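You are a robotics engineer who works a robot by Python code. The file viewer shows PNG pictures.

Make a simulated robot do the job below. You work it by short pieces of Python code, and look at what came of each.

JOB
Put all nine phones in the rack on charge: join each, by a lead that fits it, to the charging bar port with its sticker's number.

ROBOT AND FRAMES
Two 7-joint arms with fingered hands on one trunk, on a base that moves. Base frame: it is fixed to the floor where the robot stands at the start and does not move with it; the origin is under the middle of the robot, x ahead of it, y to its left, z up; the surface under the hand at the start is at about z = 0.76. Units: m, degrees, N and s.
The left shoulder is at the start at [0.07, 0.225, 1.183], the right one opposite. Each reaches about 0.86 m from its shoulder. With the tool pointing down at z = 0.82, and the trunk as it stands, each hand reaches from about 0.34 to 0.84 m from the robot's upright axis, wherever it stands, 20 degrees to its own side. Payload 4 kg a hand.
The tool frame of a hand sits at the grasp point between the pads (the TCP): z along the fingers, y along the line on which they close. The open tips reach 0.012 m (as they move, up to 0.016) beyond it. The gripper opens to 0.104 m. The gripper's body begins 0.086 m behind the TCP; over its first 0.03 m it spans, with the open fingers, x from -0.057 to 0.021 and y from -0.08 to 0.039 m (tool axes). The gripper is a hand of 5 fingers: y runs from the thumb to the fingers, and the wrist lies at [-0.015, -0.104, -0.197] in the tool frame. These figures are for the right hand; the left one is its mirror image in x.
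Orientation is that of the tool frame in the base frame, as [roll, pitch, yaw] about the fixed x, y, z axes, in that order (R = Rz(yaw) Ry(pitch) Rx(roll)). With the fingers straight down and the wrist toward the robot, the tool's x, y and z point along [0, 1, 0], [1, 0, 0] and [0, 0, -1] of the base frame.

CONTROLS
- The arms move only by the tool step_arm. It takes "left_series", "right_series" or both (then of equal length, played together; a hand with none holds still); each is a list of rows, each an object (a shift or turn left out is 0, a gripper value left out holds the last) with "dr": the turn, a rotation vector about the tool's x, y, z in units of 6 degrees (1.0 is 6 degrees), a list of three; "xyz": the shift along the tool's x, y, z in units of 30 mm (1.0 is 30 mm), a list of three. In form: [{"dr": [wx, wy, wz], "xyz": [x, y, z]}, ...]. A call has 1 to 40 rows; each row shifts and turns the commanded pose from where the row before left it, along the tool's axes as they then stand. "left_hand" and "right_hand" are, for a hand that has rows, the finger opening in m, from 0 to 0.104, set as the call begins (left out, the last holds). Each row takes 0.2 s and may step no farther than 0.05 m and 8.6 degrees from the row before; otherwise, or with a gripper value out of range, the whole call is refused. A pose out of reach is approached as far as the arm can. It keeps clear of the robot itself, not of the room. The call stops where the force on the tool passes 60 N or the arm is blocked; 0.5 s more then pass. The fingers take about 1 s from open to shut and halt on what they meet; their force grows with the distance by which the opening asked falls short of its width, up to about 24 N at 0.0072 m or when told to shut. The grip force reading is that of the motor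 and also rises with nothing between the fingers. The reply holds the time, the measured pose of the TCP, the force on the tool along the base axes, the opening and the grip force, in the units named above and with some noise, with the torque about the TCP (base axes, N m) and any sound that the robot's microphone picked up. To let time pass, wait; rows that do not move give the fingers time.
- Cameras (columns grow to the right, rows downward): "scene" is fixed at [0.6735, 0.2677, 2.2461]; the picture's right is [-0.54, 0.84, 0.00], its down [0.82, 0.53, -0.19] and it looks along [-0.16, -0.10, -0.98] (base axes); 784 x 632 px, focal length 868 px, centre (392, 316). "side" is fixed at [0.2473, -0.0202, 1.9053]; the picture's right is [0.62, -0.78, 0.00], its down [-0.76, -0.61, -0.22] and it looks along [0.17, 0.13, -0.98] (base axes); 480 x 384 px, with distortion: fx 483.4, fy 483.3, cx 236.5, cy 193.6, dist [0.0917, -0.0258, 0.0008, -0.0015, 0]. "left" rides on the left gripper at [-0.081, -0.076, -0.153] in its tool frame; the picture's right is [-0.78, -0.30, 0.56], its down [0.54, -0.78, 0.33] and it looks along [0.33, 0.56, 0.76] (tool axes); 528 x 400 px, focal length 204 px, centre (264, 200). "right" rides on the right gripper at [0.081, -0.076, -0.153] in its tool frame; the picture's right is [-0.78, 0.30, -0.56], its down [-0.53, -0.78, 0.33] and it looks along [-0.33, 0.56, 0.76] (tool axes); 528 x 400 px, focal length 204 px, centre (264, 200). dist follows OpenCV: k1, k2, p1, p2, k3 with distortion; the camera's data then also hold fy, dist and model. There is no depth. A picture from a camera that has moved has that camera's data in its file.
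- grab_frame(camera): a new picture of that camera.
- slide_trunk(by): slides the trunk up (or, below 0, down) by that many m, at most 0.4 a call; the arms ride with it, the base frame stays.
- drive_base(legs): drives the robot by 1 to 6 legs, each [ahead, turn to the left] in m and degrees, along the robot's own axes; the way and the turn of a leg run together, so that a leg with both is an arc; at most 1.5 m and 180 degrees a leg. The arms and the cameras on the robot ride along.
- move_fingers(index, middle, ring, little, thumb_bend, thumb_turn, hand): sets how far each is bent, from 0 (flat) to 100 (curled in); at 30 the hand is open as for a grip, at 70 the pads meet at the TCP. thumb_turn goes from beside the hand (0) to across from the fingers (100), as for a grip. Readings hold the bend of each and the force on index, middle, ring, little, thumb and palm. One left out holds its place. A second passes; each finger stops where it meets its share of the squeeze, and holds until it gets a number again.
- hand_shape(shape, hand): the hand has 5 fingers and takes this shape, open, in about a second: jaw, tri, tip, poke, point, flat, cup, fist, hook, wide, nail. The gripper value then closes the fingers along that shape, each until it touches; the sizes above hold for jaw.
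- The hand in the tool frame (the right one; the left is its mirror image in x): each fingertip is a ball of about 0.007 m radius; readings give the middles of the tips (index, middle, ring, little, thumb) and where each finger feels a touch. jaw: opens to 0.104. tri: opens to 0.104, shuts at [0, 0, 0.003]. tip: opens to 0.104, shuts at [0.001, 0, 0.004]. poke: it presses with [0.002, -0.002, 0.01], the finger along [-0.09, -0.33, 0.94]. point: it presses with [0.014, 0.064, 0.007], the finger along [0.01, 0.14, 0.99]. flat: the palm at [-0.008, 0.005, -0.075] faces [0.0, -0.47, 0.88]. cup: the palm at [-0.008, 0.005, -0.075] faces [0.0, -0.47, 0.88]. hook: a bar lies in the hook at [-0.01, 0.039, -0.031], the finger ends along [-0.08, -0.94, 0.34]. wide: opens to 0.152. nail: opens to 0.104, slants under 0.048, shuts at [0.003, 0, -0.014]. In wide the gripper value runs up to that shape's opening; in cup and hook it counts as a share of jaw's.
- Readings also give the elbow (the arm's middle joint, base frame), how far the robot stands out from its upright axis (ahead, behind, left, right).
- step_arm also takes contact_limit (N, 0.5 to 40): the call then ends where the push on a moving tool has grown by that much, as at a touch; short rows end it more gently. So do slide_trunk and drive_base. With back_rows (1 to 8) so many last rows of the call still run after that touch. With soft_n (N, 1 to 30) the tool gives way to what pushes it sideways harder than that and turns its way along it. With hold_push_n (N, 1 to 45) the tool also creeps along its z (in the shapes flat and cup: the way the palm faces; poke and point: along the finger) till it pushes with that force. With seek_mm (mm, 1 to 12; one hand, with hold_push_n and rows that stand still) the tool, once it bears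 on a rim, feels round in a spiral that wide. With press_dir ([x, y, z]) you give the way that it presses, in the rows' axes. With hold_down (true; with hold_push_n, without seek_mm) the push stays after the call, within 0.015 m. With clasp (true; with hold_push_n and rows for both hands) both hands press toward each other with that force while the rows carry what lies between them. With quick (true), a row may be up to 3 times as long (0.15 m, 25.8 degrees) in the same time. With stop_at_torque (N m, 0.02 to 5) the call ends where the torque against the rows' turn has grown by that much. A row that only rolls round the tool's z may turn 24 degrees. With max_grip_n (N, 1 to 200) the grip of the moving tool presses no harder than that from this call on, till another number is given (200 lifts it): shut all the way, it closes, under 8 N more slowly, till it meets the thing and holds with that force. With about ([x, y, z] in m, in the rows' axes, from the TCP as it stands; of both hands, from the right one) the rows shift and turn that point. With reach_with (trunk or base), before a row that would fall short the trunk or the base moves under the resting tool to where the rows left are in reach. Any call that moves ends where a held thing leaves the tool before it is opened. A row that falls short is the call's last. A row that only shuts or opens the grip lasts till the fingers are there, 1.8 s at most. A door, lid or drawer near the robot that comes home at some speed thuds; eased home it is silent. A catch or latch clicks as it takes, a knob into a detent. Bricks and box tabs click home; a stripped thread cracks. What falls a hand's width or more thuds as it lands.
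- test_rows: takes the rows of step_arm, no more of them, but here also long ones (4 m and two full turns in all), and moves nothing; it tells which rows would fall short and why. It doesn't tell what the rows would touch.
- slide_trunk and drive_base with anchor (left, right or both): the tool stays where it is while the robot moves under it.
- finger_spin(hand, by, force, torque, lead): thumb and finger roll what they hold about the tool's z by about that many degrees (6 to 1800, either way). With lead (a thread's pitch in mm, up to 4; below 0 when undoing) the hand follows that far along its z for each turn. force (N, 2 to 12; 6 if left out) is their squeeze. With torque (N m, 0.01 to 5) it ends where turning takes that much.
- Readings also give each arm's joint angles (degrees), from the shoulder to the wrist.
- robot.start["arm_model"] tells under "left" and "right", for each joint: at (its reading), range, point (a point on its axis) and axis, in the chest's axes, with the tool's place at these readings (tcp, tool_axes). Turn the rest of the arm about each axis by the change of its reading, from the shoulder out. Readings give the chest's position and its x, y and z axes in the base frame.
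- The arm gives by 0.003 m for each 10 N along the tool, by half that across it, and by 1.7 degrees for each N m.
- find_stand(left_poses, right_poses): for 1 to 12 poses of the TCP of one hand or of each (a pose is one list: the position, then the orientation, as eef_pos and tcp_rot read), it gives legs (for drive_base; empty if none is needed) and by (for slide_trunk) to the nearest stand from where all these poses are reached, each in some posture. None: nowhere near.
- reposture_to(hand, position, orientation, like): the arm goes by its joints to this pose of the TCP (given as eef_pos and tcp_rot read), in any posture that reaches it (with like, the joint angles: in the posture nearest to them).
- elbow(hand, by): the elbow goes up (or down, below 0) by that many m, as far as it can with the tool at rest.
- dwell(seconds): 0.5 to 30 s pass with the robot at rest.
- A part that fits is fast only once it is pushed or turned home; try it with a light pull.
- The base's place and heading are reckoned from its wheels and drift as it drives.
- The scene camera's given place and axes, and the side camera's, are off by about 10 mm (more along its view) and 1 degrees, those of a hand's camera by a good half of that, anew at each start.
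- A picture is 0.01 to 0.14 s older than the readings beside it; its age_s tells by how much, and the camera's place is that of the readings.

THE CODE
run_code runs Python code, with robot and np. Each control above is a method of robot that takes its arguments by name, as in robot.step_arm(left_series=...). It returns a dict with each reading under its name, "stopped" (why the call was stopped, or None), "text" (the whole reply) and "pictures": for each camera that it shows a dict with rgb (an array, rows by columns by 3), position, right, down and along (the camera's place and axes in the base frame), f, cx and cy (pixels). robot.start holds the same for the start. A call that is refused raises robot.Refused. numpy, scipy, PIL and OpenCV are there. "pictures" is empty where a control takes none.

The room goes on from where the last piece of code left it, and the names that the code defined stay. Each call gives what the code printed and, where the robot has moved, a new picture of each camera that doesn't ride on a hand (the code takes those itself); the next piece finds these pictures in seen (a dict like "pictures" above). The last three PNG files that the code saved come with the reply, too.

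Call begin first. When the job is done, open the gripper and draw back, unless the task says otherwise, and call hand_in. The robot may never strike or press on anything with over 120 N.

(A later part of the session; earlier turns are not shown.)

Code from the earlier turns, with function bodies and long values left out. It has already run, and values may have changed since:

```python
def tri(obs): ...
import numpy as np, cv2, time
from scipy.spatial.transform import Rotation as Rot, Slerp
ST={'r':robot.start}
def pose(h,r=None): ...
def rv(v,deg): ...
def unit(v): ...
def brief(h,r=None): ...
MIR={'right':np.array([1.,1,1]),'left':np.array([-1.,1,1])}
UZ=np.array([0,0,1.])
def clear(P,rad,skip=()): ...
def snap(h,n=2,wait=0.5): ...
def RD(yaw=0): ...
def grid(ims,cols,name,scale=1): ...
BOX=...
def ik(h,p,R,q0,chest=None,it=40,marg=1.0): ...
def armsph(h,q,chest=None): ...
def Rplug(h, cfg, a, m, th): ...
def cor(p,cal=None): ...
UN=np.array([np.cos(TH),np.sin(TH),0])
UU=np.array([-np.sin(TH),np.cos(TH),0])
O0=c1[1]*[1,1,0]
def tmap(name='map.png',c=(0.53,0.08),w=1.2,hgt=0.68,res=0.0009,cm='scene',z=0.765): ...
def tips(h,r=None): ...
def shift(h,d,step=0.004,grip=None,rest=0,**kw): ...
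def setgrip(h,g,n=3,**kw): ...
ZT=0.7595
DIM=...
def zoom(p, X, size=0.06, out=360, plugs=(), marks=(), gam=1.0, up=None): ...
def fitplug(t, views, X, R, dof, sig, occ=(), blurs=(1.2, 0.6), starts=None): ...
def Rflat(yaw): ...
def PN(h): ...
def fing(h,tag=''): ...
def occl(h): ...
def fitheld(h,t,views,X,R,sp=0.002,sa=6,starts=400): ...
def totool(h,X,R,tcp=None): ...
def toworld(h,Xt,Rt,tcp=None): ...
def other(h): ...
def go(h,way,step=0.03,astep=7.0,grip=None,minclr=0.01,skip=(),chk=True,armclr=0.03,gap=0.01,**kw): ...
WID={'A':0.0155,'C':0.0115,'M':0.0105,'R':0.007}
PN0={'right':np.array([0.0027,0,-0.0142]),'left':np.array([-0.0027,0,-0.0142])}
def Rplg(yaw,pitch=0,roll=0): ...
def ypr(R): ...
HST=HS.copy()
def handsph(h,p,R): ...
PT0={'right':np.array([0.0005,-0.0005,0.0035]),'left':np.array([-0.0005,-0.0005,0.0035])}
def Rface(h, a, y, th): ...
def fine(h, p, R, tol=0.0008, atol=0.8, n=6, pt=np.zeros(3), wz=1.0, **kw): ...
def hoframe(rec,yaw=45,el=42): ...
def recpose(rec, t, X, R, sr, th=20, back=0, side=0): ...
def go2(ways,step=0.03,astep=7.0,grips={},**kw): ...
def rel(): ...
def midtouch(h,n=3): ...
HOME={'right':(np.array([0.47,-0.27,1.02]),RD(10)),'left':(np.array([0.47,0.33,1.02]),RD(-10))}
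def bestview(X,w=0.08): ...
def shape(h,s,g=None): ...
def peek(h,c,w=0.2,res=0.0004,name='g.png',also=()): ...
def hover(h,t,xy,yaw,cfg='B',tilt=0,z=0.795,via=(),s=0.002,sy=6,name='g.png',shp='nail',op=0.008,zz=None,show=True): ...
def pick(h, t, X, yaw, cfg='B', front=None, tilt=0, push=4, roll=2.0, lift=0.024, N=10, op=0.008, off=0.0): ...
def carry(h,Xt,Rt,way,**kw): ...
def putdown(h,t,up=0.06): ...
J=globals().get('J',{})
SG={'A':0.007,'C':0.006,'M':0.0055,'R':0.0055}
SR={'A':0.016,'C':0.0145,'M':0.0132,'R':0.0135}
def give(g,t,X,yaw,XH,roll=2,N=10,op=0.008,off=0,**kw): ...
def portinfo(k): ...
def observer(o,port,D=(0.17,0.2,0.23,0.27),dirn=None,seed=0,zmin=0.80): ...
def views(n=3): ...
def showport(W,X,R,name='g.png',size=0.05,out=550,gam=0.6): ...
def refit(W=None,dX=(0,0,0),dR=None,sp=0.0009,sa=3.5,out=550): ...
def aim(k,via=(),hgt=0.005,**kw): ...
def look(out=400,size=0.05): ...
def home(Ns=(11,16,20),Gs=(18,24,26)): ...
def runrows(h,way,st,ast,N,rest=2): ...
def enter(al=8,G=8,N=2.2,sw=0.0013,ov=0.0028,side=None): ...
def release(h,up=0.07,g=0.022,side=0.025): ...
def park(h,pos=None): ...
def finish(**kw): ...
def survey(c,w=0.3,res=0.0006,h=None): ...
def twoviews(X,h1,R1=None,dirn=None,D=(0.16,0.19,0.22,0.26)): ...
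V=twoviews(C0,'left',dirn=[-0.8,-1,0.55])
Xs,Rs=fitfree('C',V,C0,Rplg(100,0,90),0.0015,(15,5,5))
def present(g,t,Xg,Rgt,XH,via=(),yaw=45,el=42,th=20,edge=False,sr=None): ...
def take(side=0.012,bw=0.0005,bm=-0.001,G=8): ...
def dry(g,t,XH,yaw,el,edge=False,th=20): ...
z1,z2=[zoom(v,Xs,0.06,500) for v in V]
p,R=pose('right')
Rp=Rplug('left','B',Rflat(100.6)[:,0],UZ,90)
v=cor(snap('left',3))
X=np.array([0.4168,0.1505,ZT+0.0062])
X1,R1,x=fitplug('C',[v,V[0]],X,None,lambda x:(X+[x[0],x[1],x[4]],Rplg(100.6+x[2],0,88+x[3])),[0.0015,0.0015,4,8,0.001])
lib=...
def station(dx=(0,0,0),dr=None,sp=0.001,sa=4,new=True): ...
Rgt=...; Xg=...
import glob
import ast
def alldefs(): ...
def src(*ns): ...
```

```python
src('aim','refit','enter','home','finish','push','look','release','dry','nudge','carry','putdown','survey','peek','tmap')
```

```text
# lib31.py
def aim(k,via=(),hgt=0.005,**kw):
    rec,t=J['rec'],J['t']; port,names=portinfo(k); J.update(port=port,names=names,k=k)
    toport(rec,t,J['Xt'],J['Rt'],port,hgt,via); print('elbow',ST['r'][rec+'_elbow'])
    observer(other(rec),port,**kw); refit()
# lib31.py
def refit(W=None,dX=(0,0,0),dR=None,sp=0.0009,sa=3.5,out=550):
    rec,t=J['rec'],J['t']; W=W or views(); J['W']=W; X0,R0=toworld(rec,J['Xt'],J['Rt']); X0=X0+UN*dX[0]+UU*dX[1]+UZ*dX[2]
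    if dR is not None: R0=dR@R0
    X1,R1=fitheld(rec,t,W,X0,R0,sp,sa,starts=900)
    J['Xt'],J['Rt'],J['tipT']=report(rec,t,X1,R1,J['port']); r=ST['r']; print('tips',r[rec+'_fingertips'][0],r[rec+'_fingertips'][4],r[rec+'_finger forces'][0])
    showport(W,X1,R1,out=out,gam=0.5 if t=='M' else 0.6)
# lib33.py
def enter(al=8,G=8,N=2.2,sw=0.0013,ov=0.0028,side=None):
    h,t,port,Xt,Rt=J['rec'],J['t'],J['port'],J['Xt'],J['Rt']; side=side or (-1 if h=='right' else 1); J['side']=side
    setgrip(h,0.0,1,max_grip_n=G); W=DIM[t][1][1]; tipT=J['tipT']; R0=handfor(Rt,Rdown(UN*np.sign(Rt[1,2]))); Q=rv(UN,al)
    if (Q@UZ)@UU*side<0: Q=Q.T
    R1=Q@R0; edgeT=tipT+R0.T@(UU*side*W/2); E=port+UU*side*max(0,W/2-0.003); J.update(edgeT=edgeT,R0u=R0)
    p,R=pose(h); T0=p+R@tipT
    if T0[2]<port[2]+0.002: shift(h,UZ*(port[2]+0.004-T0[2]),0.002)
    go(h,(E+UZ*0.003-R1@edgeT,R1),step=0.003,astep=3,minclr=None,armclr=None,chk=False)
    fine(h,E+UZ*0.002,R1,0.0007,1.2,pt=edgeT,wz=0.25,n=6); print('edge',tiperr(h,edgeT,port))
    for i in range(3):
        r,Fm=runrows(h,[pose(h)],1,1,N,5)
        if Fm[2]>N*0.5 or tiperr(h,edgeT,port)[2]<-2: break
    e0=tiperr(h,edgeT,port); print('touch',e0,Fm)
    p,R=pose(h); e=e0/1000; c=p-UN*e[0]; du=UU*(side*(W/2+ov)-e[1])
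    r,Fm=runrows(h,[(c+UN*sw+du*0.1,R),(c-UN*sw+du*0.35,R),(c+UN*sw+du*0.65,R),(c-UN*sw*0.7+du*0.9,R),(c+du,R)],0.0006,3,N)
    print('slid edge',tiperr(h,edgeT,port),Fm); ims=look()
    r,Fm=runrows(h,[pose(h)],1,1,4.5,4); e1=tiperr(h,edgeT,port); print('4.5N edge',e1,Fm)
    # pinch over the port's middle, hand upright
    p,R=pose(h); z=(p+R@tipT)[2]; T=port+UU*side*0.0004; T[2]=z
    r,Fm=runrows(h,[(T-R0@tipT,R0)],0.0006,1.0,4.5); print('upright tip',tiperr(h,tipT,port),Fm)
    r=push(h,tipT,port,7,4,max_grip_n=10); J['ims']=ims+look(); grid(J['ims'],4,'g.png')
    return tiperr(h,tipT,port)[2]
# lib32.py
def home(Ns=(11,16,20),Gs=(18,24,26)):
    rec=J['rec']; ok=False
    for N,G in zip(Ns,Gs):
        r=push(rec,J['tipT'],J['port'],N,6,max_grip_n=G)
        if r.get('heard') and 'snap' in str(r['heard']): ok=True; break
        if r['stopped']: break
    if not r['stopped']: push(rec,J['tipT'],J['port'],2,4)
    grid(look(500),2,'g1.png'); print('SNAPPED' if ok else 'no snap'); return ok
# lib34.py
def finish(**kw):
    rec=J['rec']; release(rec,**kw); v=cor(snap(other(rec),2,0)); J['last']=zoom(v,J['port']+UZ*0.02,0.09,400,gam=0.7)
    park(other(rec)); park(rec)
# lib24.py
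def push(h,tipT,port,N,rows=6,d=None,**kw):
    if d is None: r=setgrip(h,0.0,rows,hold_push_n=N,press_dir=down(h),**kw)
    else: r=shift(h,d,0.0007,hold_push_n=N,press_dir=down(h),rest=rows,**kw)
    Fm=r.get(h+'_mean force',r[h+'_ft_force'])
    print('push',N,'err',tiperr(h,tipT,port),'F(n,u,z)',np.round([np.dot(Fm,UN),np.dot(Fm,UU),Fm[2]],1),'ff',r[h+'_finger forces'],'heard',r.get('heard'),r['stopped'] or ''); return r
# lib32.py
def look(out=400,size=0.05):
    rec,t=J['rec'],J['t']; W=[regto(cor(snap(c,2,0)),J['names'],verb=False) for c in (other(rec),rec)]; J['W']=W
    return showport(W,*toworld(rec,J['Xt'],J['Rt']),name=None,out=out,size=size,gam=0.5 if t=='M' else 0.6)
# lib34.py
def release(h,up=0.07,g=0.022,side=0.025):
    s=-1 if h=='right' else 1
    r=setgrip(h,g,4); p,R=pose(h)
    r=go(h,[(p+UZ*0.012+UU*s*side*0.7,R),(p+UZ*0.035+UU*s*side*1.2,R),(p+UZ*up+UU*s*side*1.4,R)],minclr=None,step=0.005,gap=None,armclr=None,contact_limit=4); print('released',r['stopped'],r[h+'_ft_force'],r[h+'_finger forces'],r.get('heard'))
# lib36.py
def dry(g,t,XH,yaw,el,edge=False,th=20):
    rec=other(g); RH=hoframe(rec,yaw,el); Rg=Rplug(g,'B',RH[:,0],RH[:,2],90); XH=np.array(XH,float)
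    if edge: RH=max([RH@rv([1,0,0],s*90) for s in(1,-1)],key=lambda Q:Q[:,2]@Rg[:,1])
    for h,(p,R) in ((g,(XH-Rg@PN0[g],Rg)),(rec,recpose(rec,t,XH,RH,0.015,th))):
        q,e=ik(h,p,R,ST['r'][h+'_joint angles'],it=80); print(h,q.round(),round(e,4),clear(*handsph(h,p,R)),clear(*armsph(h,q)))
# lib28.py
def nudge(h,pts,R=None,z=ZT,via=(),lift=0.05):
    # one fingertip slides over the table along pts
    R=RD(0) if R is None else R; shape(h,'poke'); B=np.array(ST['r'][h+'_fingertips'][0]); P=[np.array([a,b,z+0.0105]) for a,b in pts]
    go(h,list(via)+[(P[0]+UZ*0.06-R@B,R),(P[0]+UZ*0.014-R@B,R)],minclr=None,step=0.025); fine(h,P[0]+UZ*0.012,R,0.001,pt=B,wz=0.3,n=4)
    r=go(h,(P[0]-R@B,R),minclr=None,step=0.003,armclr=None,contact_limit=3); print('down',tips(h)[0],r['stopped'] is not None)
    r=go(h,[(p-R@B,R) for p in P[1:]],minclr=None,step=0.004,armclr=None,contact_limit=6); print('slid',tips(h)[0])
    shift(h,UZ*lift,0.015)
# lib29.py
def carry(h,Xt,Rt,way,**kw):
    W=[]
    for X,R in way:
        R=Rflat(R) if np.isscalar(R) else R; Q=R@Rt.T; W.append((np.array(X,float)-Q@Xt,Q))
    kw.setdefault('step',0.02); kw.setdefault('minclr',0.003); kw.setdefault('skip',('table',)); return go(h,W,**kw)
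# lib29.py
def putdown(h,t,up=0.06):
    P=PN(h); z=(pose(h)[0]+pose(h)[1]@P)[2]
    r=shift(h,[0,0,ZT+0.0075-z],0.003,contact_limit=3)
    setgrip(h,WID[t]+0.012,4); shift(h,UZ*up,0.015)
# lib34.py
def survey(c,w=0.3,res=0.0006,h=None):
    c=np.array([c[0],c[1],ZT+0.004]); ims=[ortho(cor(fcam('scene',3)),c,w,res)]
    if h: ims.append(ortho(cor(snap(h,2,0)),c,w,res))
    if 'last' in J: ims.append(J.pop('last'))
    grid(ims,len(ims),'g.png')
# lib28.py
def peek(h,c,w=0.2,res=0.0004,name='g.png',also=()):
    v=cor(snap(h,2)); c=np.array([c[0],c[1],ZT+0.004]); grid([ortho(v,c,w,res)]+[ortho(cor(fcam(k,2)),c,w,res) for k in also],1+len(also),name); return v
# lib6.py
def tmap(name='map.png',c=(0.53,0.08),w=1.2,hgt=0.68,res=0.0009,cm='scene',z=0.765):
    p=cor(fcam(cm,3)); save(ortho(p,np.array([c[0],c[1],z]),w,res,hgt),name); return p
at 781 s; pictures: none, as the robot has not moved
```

```python
src('portinfo','observer','views','regto','toport','report','hoframe','recpose','Rplug','Rface','Rdown','handfor','obspose','fittable','clear','fx','shift','setgrip','fine','go2','runrows')
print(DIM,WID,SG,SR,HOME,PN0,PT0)
park('right'); park('left'); tmap()
```

```text
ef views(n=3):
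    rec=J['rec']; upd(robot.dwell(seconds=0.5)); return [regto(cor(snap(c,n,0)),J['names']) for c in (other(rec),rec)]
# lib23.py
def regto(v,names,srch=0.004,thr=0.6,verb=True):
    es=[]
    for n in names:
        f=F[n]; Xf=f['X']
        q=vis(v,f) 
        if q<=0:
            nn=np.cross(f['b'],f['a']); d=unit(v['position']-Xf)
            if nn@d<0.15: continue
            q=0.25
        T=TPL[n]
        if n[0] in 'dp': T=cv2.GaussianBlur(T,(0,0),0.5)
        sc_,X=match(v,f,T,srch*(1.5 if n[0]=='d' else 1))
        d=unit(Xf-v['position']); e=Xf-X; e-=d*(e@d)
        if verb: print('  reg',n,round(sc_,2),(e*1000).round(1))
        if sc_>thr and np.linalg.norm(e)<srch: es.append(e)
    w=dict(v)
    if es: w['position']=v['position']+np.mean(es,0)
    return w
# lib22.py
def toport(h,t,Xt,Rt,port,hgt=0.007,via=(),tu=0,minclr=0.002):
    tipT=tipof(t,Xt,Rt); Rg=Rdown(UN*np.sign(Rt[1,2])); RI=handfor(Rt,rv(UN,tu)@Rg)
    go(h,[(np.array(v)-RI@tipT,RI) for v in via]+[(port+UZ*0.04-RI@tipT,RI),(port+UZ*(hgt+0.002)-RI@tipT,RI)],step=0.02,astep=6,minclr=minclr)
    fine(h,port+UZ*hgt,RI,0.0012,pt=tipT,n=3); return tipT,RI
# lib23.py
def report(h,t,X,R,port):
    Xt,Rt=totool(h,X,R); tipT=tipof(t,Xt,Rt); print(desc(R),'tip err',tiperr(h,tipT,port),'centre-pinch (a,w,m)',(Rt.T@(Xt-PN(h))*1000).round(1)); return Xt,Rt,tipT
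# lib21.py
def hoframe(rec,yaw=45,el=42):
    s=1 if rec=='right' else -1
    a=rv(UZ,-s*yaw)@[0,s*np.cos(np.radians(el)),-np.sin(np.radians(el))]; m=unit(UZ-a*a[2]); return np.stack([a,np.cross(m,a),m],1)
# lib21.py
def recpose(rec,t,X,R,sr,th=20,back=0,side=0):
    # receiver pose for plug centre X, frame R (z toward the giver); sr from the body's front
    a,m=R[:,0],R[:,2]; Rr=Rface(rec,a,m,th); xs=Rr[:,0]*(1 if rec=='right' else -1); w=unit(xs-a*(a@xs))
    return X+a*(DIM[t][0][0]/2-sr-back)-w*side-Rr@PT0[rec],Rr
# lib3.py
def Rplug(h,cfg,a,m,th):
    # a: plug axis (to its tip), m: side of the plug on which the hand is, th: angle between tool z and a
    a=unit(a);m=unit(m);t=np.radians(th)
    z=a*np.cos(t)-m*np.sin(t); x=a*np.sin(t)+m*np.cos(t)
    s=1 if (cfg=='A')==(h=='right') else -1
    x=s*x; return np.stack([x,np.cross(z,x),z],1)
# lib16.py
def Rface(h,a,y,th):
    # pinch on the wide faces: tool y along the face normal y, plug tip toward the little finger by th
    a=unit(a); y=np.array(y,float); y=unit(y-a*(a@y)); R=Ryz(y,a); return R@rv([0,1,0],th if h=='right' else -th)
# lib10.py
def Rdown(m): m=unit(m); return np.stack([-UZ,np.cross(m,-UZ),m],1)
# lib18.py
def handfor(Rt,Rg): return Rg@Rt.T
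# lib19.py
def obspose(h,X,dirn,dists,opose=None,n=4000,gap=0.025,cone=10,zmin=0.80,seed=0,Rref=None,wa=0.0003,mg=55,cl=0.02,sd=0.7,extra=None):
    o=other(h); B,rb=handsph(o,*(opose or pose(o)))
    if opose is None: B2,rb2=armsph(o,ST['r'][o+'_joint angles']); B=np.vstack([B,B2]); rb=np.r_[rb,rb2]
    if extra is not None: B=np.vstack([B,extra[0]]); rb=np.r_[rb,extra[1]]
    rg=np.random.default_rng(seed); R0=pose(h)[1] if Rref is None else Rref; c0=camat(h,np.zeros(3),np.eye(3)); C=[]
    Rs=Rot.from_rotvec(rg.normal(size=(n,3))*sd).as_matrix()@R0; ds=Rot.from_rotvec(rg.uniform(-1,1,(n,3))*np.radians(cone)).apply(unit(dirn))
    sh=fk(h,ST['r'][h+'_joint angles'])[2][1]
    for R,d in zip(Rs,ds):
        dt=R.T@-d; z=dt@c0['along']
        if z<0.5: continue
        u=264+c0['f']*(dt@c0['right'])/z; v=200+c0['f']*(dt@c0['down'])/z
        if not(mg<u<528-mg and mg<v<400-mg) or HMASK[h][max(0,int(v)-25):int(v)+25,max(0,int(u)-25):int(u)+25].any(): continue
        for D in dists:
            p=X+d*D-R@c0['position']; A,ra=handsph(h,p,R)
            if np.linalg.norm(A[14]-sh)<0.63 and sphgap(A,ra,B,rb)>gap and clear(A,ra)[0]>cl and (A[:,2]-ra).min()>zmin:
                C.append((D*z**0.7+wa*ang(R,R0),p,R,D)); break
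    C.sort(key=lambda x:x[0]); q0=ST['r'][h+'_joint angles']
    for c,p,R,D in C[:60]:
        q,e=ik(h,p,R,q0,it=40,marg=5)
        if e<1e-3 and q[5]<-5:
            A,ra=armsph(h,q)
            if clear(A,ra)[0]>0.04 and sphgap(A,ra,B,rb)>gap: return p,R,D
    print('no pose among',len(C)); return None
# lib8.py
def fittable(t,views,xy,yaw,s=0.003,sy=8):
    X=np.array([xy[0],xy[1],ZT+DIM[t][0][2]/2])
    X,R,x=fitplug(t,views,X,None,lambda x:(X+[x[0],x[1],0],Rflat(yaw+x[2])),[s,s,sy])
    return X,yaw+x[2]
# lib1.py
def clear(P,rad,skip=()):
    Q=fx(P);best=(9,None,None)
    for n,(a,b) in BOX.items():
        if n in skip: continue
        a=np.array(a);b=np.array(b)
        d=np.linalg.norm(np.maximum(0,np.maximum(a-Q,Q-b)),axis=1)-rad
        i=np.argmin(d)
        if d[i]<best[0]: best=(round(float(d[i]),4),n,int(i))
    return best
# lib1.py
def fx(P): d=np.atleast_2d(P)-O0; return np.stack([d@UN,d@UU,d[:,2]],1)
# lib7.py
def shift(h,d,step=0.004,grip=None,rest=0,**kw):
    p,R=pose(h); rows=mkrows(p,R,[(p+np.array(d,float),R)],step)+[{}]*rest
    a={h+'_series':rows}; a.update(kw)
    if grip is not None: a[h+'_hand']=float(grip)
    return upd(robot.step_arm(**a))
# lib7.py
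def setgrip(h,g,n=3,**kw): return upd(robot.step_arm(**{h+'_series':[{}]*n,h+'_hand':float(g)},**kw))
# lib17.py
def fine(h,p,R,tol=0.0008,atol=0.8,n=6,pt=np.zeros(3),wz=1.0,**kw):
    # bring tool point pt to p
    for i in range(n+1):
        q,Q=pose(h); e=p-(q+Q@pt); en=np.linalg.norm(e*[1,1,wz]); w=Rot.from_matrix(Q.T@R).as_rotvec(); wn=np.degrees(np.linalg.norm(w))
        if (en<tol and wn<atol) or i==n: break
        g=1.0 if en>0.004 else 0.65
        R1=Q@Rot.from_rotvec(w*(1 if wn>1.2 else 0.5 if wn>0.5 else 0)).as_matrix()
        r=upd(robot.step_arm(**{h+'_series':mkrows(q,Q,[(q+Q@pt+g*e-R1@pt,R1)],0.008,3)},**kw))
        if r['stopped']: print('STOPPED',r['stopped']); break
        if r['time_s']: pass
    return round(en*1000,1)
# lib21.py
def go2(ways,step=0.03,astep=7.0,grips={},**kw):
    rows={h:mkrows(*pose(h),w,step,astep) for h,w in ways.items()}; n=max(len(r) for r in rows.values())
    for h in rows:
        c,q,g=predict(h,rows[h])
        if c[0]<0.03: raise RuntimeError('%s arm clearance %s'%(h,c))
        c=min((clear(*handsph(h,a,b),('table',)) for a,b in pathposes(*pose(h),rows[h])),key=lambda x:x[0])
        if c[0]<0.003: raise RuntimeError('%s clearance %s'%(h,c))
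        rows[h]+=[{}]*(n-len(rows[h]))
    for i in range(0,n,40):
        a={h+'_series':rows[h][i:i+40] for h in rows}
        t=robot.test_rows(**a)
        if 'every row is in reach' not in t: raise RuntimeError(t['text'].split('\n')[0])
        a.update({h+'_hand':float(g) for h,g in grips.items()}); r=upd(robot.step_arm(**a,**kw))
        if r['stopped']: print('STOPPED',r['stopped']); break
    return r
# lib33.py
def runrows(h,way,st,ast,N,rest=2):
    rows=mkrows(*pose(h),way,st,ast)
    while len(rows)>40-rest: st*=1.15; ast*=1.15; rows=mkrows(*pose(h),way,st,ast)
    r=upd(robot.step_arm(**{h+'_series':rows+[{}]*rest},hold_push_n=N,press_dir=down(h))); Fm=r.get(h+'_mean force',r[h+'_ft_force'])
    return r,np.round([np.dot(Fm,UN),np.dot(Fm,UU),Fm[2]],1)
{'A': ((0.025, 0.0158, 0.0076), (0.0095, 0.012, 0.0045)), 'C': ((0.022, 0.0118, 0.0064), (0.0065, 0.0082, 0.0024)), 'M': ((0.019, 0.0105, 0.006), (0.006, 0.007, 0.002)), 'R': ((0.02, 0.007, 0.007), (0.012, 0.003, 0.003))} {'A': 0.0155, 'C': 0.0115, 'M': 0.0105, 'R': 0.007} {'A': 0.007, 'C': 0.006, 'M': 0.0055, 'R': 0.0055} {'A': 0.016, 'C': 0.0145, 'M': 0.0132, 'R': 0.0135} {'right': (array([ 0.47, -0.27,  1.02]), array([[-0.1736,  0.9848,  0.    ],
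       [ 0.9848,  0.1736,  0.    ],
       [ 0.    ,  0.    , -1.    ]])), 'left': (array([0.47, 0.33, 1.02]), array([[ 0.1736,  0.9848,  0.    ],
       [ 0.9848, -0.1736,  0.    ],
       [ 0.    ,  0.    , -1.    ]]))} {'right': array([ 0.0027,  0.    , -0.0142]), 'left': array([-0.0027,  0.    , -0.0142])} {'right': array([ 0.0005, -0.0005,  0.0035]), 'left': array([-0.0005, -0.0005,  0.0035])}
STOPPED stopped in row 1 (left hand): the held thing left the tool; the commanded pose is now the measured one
at 786 s; pictures: scene, side, map.png
```

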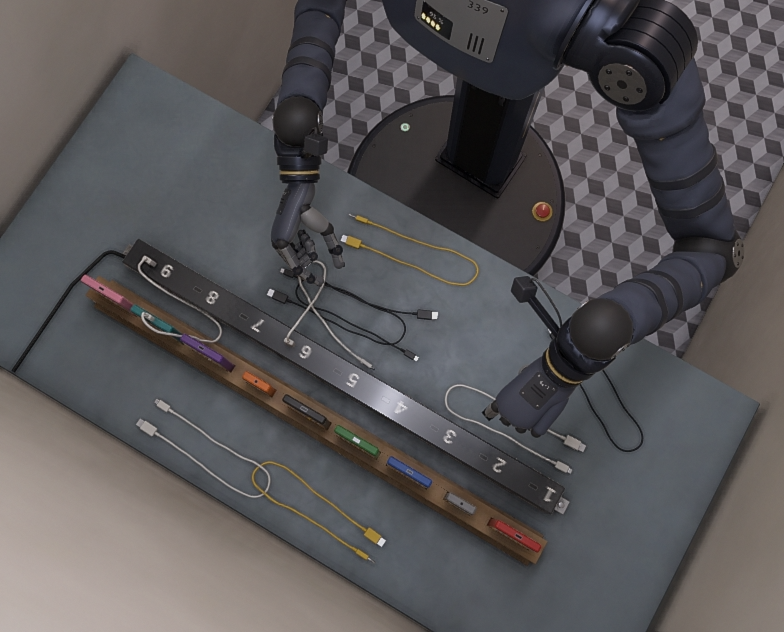

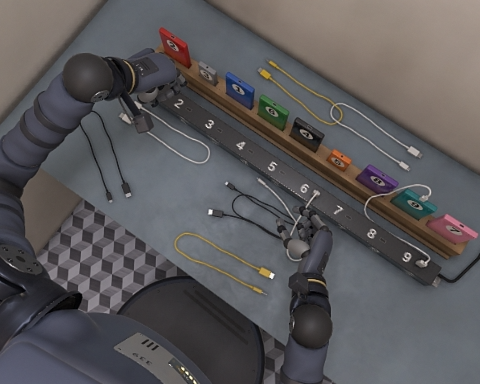

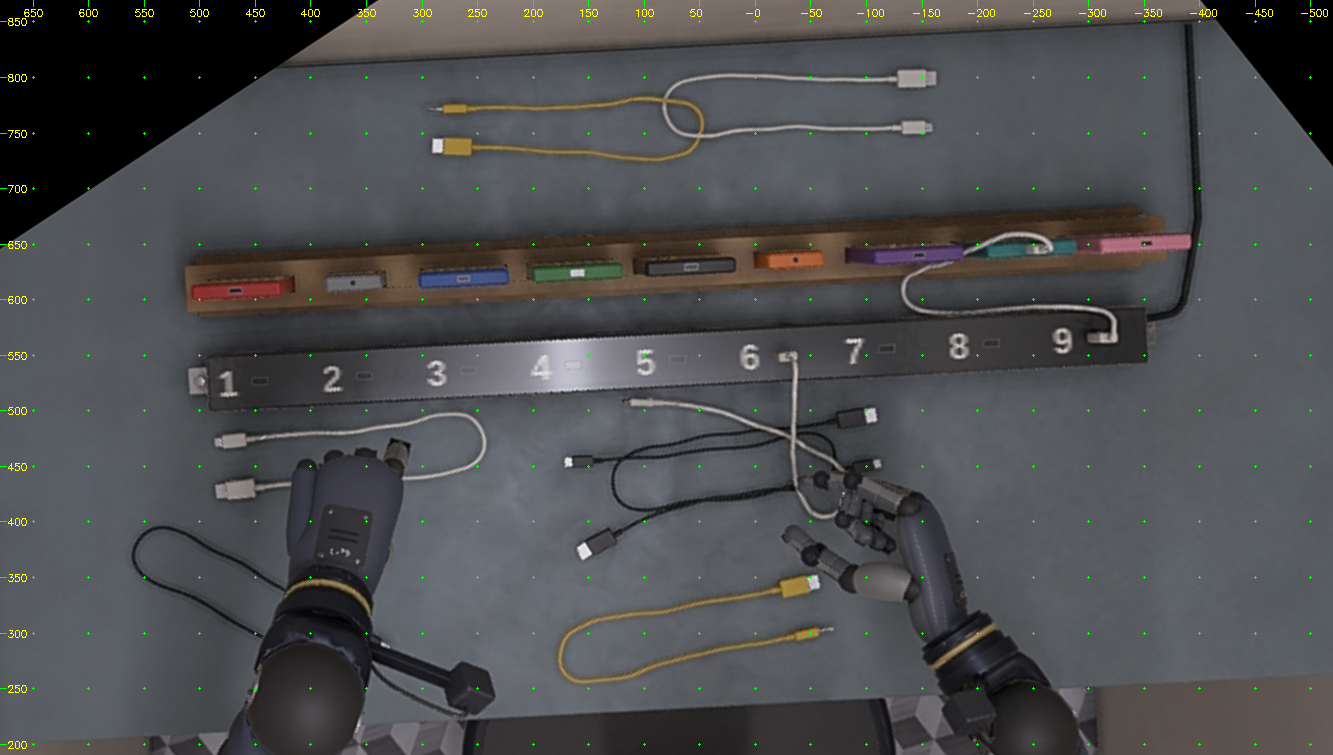

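```python
park('right')
print(pose('right')[0],pose('left')[0])
src('twoviews','zoom','fitfree','pick2','shape')
go('left',(np.array([0.44,0.14,0.90]),RD(0)))
v=peek('left',(0.49,0.07),0.26,0.0004,also=('side',))
```

```text
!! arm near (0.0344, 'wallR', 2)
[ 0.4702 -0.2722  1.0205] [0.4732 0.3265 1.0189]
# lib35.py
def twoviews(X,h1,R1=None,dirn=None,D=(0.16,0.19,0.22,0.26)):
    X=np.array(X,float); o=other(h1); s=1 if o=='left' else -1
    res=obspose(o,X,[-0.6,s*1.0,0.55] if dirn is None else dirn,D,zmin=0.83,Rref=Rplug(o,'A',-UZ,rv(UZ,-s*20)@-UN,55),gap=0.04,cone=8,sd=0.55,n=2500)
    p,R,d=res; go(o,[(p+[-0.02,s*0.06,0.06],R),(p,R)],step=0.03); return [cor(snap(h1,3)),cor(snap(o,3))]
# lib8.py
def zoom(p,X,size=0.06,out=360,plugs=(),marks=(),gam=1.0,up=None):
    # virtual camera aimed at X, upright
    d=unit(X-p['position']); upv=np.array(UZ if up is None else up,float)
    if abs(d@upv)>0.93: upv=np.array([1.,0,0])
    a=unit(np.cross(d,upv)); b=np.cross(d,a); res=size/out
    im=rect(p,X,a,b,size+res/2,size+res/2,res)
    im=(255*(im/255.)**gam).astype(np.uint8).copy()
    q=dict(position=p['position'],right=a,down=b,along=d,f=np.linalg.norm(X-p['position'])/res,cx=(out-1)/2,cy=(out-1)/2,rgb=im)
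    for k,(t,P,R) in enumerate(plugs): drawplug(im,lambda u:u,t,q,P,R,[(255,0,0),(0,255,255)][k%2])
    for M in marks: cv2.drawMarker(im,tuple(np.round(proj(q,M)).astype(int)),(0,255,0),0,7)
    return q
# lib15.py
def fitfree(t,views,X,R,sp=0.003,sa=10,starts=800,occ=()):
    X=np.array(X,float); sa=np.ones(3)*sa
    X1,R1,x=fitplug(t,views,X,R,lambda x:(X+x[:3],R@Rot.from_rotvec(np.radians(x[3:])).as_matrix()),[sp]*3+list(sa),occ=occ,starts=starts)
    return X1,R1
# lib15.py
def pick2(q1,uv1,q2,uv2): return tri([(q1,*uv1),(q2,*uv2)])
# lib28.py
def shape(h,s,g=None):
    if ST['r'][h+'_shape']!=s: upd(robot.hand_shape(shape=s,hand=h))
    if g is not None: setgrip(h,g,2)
at 793 s; pictures: scene, side, g.png
```

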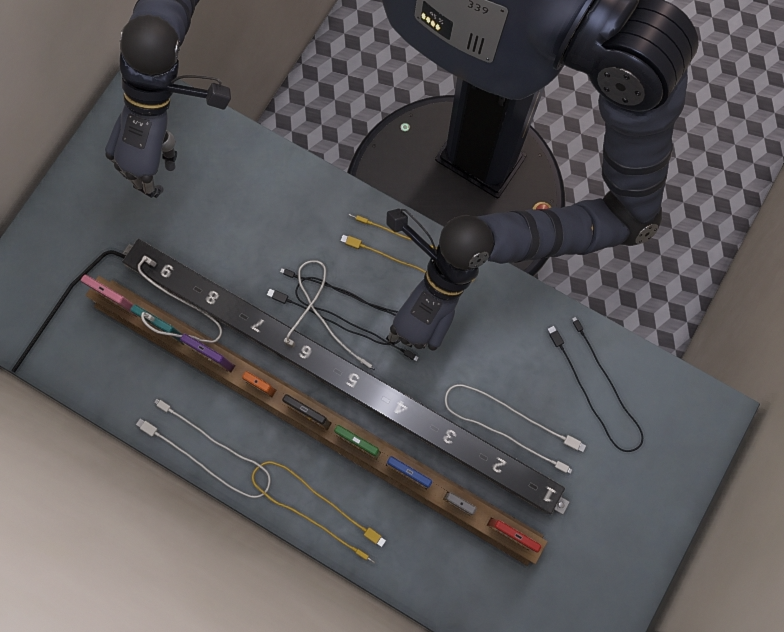

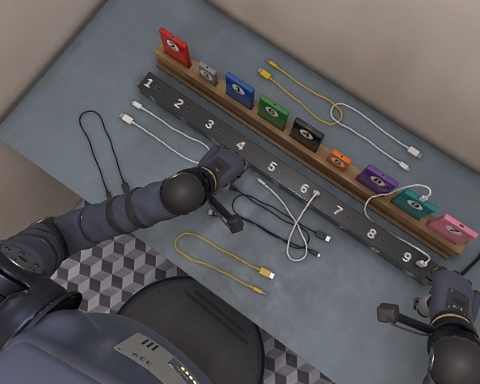

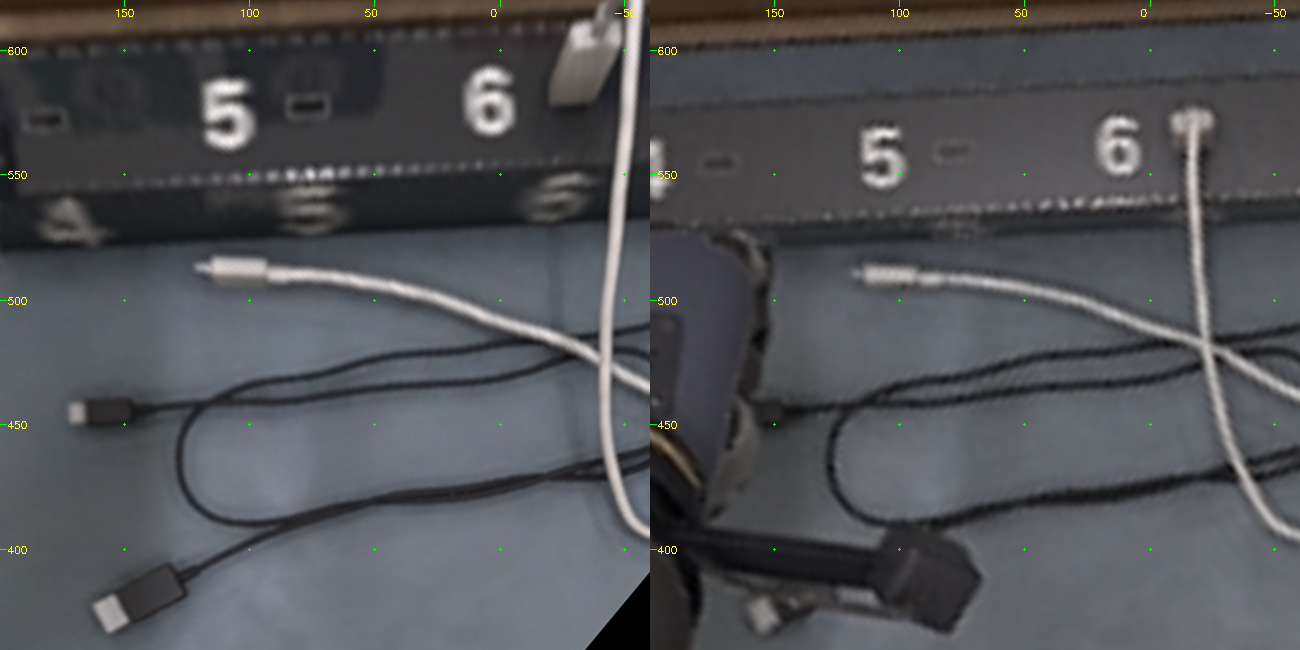

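```python
src('handsph','armsph','portinfo','observer')
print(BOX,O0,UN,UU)
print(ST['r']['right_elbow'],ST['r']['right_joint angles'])
```

```text
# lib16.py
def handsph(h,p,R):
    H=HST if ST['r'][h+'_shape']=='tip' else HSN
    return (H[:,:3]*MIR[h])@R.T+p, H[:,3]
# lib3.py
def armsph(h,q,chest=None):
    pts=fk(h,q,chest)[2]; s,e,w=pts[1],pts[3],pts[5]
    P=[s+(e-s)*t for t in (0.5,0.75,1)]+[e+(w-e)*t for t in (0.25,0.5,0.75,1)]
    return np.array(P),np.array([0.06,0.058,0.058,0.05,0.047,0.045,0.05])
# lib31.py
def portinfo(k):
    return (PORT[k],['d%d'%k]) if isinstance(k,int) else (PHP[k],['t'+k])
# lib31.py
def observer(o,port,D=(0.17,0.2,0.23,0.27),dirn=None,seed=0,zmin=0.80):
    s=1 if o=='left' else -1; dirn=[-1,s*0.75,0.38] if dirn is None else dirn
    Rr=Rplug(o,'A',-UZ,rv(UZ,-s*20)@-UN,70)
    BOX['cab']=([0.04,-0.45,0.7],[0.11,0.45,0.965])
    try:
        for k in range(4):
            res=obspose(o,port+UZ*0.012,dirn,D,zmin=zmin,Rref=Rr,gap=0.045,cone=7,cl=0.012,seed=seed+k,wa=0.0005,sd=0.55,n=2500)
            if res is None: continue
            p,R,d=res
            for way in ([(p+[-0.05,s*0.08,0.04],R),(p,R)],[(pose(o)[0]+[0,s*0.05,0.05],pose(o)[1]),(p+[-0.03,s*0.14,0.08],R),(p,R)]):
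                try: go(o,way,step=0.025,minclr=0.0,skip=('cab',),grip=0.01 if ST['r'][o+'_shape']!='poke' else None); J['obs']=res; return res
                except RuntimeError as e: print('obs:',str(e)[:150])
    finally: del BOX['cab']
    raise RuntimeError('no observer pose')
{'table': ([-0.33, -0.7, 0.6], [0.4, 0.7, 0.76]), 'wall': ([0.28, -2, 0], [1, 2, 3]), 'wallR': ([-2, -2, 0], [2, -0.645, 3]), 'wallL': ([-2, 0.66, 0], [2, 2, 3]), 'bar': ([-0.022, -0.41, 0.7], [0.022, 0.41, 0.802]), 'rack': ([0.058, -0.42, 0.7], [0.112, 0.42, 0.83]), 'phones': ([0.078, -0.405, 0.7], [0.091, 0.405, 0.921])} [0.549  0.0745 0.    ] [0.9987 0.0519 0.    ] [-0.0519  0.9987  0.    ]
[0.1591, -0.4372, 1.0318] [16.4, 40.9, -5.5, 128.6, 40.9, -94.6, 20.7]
at 793 s; pictures: none, as the robot has not moved
```

```python
print(np.round(HST,3))
def sphs(h,p,R,H): return (H[:,:3]*MIR[h])@R.T+p, H[:,3]
for xx in (0.47,0.485,0.495):
  for th in (40,47,55):
    out=[]
    for rl in (0,8,16):
        a=Rflat(90)[:,0]; y=rv(a,-rl)@np.array([1.,0,0]); 
        y=np.array([np.cos(np.radians(rl)),0,np.sin(np.radians(rl))])
        R=Rface('left',a,y,th); p=np.array([xx,0.1,ZT+0.0075])-R@PT0['left']
        S=sphs('left',p,R,HST); out.append((clear(*S,('table',)),clear(*S,('bar',))))
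    print(xx,th,out)
print(R, ik('left',p,R,ST['r']['left_joint angles'],it=80))
```

```text
[[ 0.001  0.018  0.004  0.009]
 [ 0.001 -0.018  0.003  0.009]
 [ 0.002  0.04  -0.035  0.012]
 [ 0.001 -0.028 -0.022  0.012]
 [ 0.005  0.035 -0.07   0.014]
 [ 0.002 -0.04  -0.07   0.022]
 [-0.011  0.02  -0.042  0.012]
 [-0.028  0.018 -0.046  0.012]
 [-0.046  0.012 -0.055  0.012]
 [-0.04   0.01  -0.09   0.02 ]
 [-0.04  -0.03  -0.11   0.022]
 [ 0.     0.    -0.1    0.025]
 [-0.015 -0.05  -0.125  0.04 ]
 [-0.015 -0.075 -0.16   0.043]
 [-0.015 -0.104 -0.197  0.05 ]
 [ 0.086 -0.085 -0.165  0.028]
 [ 0.045 -0.085 -0.165  0.02 ]]
0.47 40 [((0.0048, 'bar', 2), (-0.0027, 'table', 0)), ((0.0084, 'bar', 2), (-0.0045, 'table', 1)), ((0.0128, 'bar', 2), (-0.0069, 'table', 1))]
0.47 47 [((0.0046, 'bar', 2), (-0.0027, 'table', 0)), ((0.0088, 'bar', 2), (-0.0044, 'table', 1)), ((0.0137, 'bar', 2), (-0.0068, 'table', 1))]
0.47 55 [((0.0044, 'bar', 2), (-0.0027, 'table', 0)), ((0.0091, 'bar', 2), (-0.0043, 'table', 1)), ((0.015, 'bar', 2), (-0.0067, 'table', 1))]
0.485 40 [((-0.0102, 'bar', 2), (-0.0027, 'table', 0)), ((-0.0066, 'bar', 2), (-0.0045, 'table', 1)), ((-0.0022, 'bar', 2), (-0.0069, 'table', 1))]
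0.485 47 [((-0.0104, 'bar', 2), (-0.0027, 'table', 0)), ((-0.0062, 'bar', 2), (-0.0044, 'table', 1)), ((-0.0011, 'bar', 2), (-0.0068, 'table', 1))]
0.485 55 [((-0.0106, 'bar', 2), (-0.0027, 'table', 0)), ((-0.0059, 'bar', 2), (-0.0043, 'table', 1)), ((0.0007, 'bar', 2), (-0.0067, 'table', 1))]
0.495 40 [((-0.012, 'bar', 2), (-0.0027, 'table', 0)), ((-0.012, 'bar', 2), (-0.0045, 'table', 1)), ((-0.012, 'bar', 2), (-0.0069, 'table', 1))]
0.495 47 [((-0.012, 'bar', 2), (-0.0027, 'table', 0)), ((-0.012, 'bar', 2), (-0.0044, 'table', 1)), ((-0.0097, 'bar', 2), (-0.0068, 'table', 1))]
0.495 55 [((-0.012, 'bar', 2), (-0.0027, 'table', 0)), ((-0.011, 'bar', 2), (-0.0043, 'table', 1)), ((-0.0062, 'bar', 2), (-0.0067, 'table', 1))]
[[-0.1581  0.9613  0.2258]
 [ 0.8192 -0.      0.5736]
 [ 0.5514  0.2756 -0.7874]] (array([ 11.593 ,   4.1284, -52.4591,  81.7423, -51.0143, -80.8321,  51.5731]), np.float64(0.00012948043253204847))
at 793 s; pictures: none, as the robot has not moved
```

```python
s='''
def nudge(h,pts,R=None,z=ZT,via=(),lift=0.05,shp='point',lim=6):
    R=RD(0) if R is None else R; shape(h,shp); B=np.array(ST['r'][h+'_fingertips'][0]); P=[np.array([a,b,z+0.0105]) for a,b in pts]
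    go(h,list(via)+[(P[0]+UZ*0.06-R@B,R),(P[0]+UZ*0.02-R@B,R)],minclr=None,step=0.025); fine(h,P[0]+UZ*0.015,R,0.001,pt=B,wz=0.3,n=4)
    r=go(h,(P[0]-R@B,R),minclr=None,step=0.003,armclr=None,contact_limit=3); print('down',tips(h)[0],r['stopped'] is not None)
    r=go(h,[(p-R@B,R) for p in P[1:]],minclr=None,step=0.004,armclr=None,contact_limit=lim); print('slid',tips(h)[0])
    if lift: shift(h,UZ*lift,0.015)
'''
open('lib38.py','w').write(s); exec(s)
HOME['right']=(np.array([0.47,-0.24,1.02]),HOME['right'][1])
shape('left','point'); print(ST['r']['left_fingertips'])
nudge('left',[(0.484,0.098),(0.432,0.092)],lift=0.09)
v=peek('left',(0.46,0.07),0.26,0.0004,also=('side',))
```

```text
[[-0.0131, 0.0671, -0.0011], [0.0101, -0.0084, -0.0522], [0.025, -0.0092, -0.0585], [0.0369, -0.0097, -0.0607], [-0.0191, 0.0321, -0.0275]]
down [0.4796 0.0963 0.7704] False
slid [0.4262 0.0926 0.7673]
at 805 s; pictures: scene, side, g.png
```

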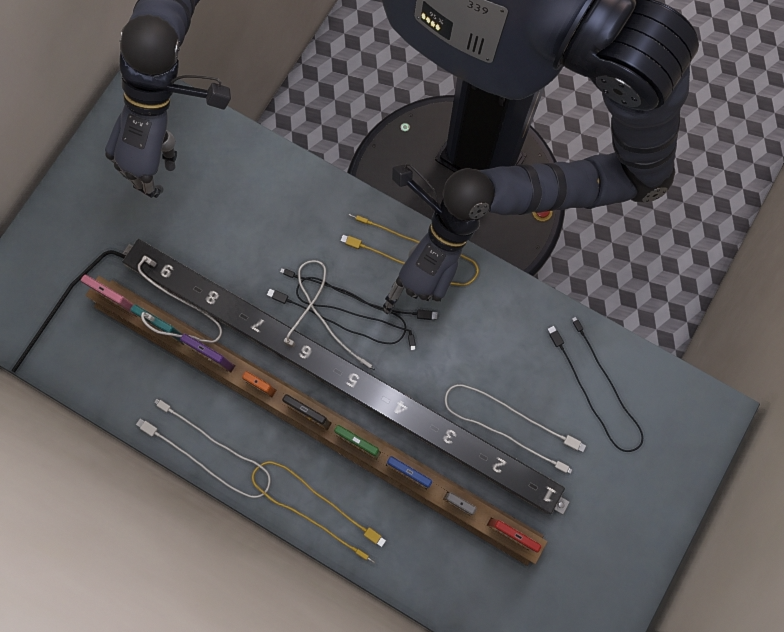

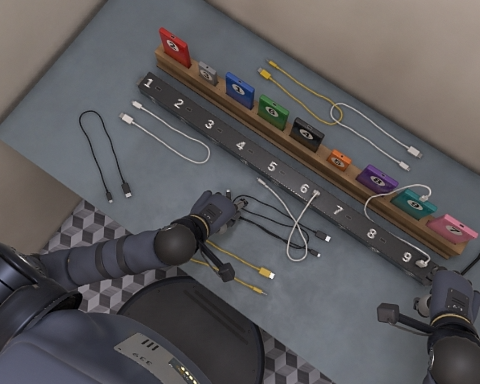

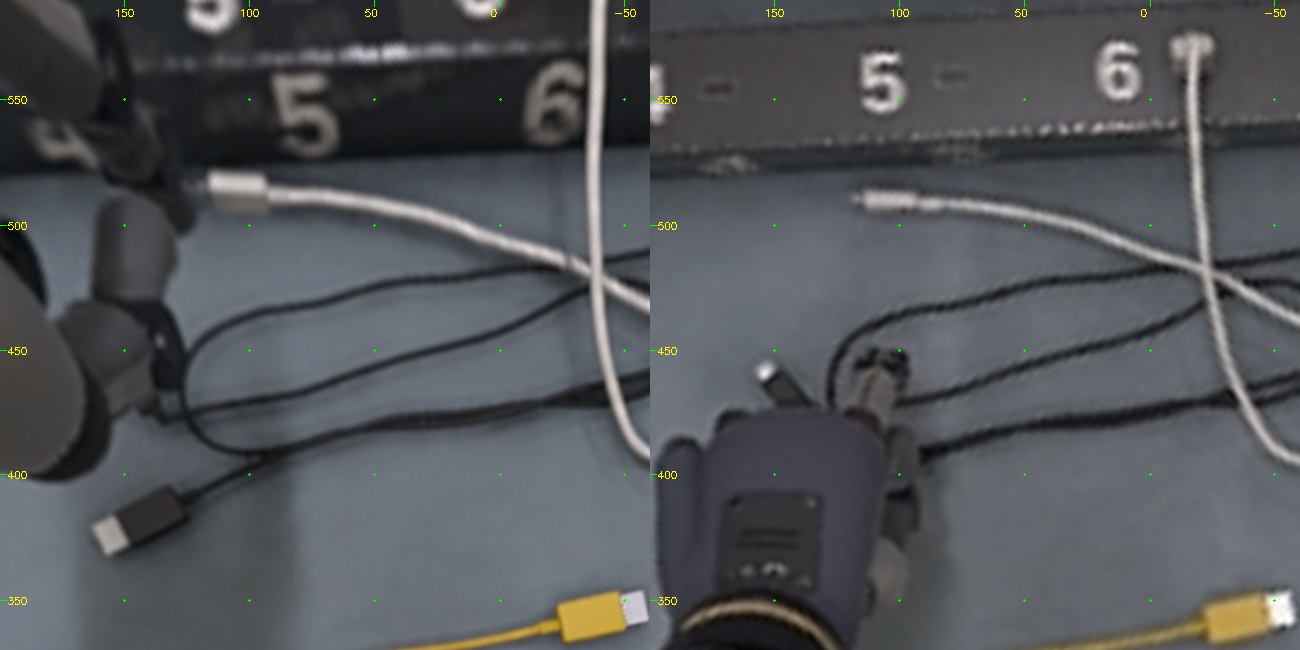

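```python
print(ST['r']['left_fingertips'][0])
nudge('left',[(0.484,0.092),(0.440,0.085)],z=ZT-0.003,lift=0.07)
v=peek('left',(0.46,0.07),0.26,0.0004,also=('side',))
```

```text
[-0.0138, 0.0631, 0.0005]
down [0.4856 0.0923 0.7671] False
slid [0.4375 0.0856 0.7678]
at 813 s; pictures: scene, side, g.png
```

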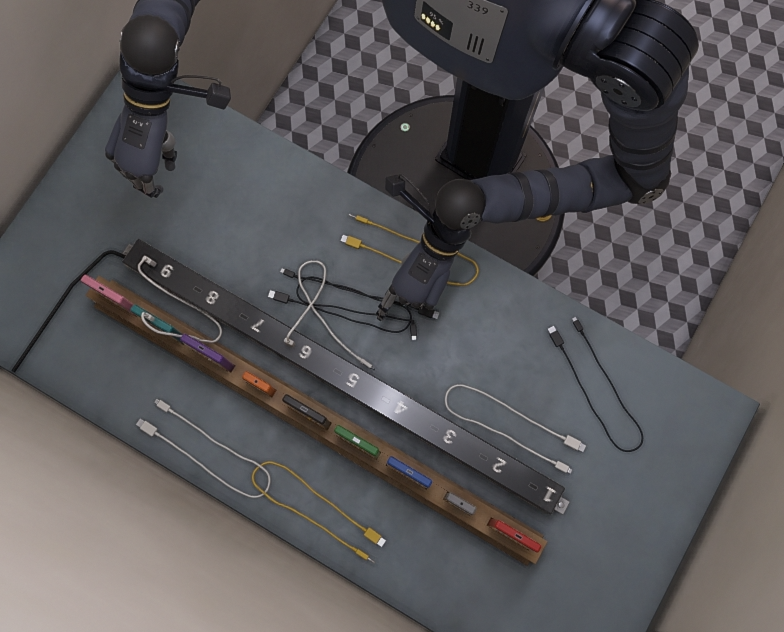

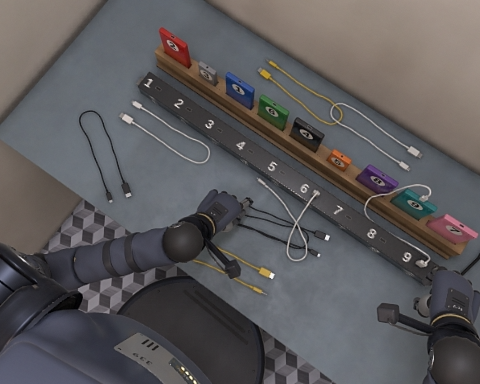

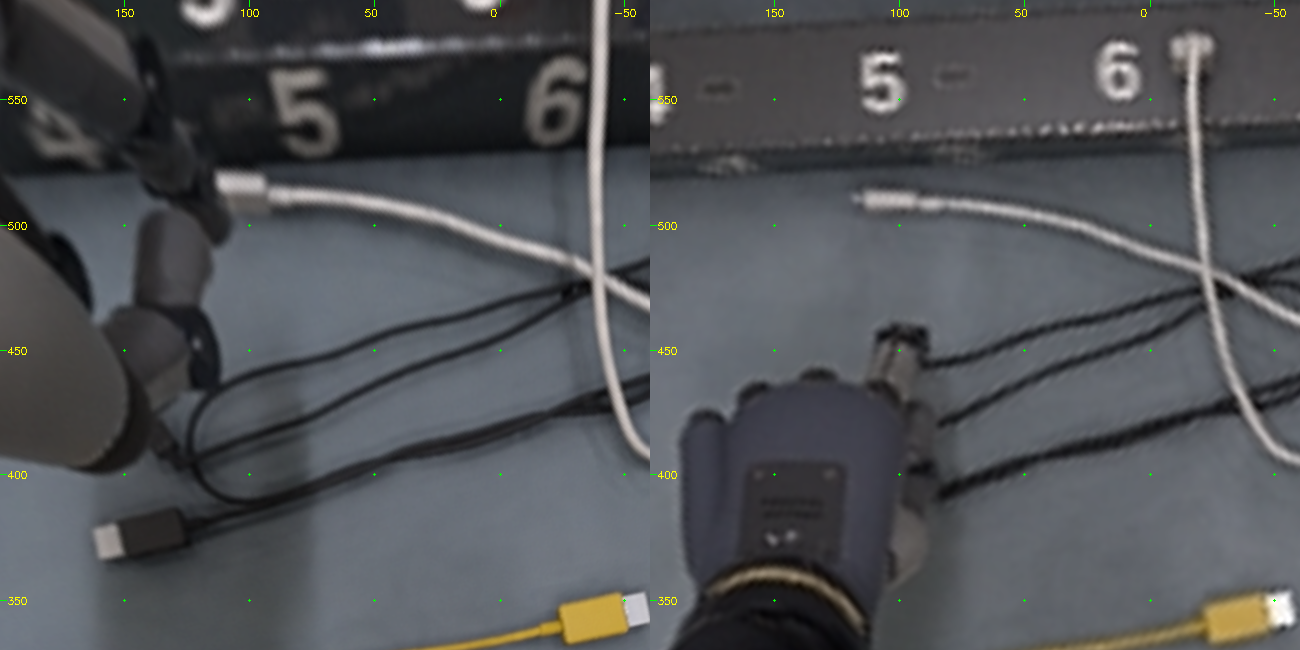

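```python
Rn=rv([0,1,0],-5)@RD(0); print(Rn[:,2])
nudge('left',[(0.513,0.028),(0.497,0.052),(0.470,0.072)],R=Rn,z=ZT-0.002,lift=0.07,via=[(pose('left')[0]+[0.03,-0.01,0.02],Rn)])
go('left',(np.array([0.43,0.14,0.88]),RD(0)))
v=peek('left',(0.47,0.07),0.2,0.0003,also=('side',))
```

```text
[ 0.0872  0.     -0.9962]
down [0.5128 0.027  0.7673] False
slid [0.47   0.0706 0.7682]
at 825 s; pictures: scene, side, g.png
```

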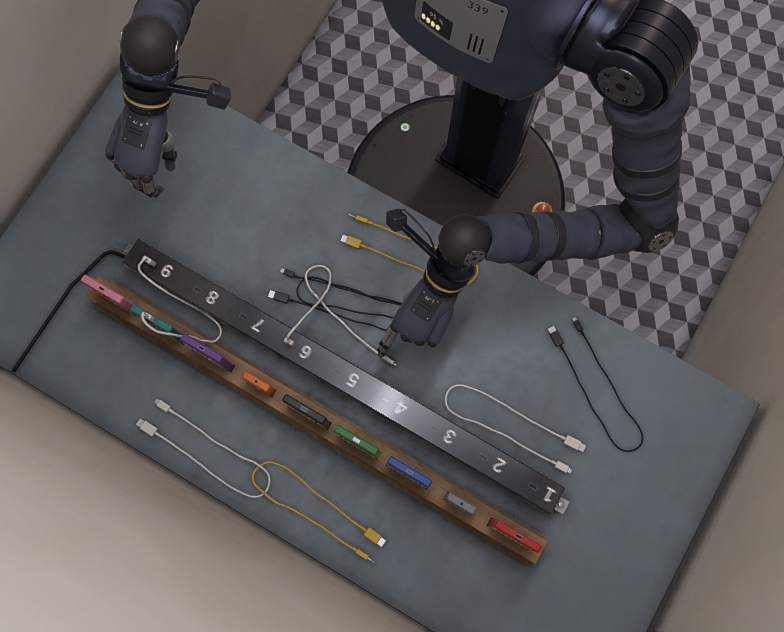

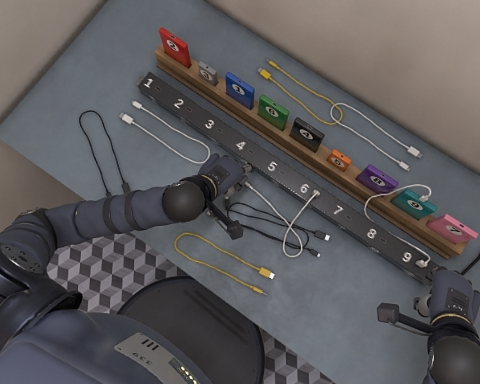

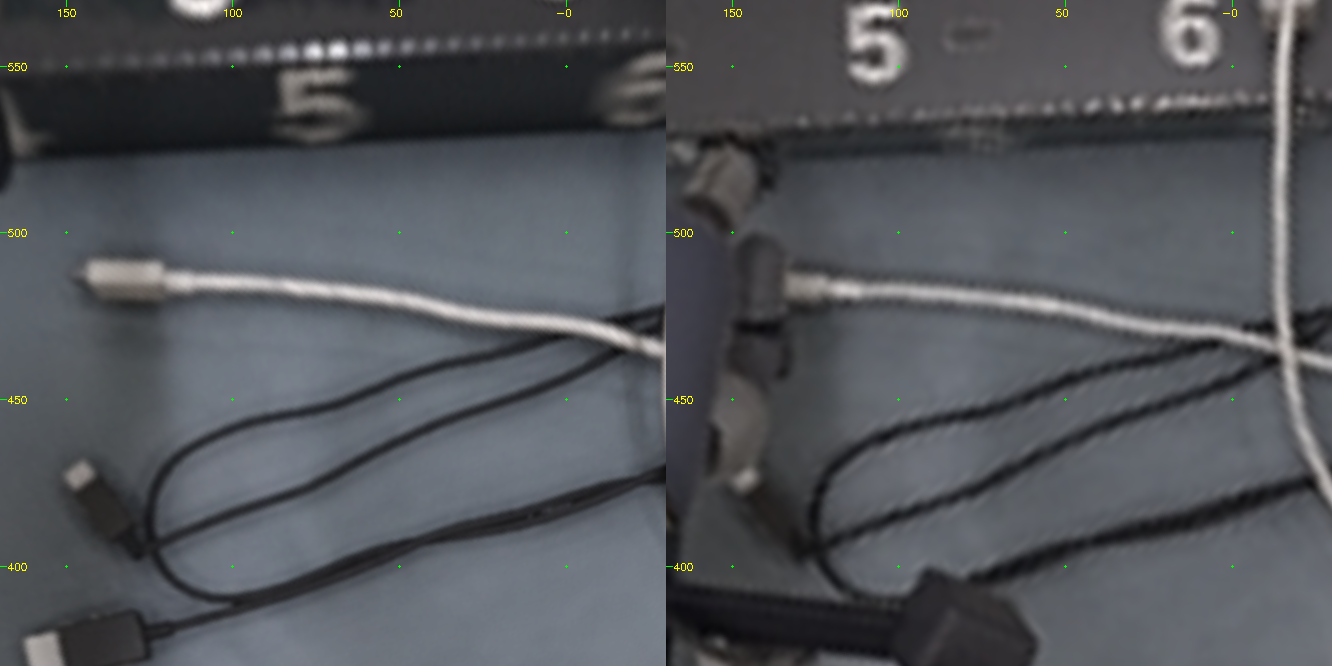

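```python
nudge('left',[(0.503,0.116),(0.466,0.116)],R=Rn,z=ZT-0.002,lift=0)
shift('left',[0.012,0,0.004],0.004); shift('left',[0,0,0.08],0.02)
shape('left','tip',0.024)
a=Rflat(90)[:,0]; R=Rface('left',a,[1,0,0],52)
go('left',(np.array([0.466,0.125,0.82])-R@PT0['left'],R))
v=peek('left',(0.47,0.10),0.16,0.0003,also=('scene',)); print(ST['r']['left_joint angles'],ST['r']['left_elbow'])
```

```text
down [0.5035 0.1169 0.7657] False
slid [0.4669 0.1162 0.7691]
[17.2, 9.3, -53.7, 96.9, -31.9, -99.3, 32.9] [0.1772, 0.2606, 0.9597]
at 840 s; pictures: scene, side, g.png
```

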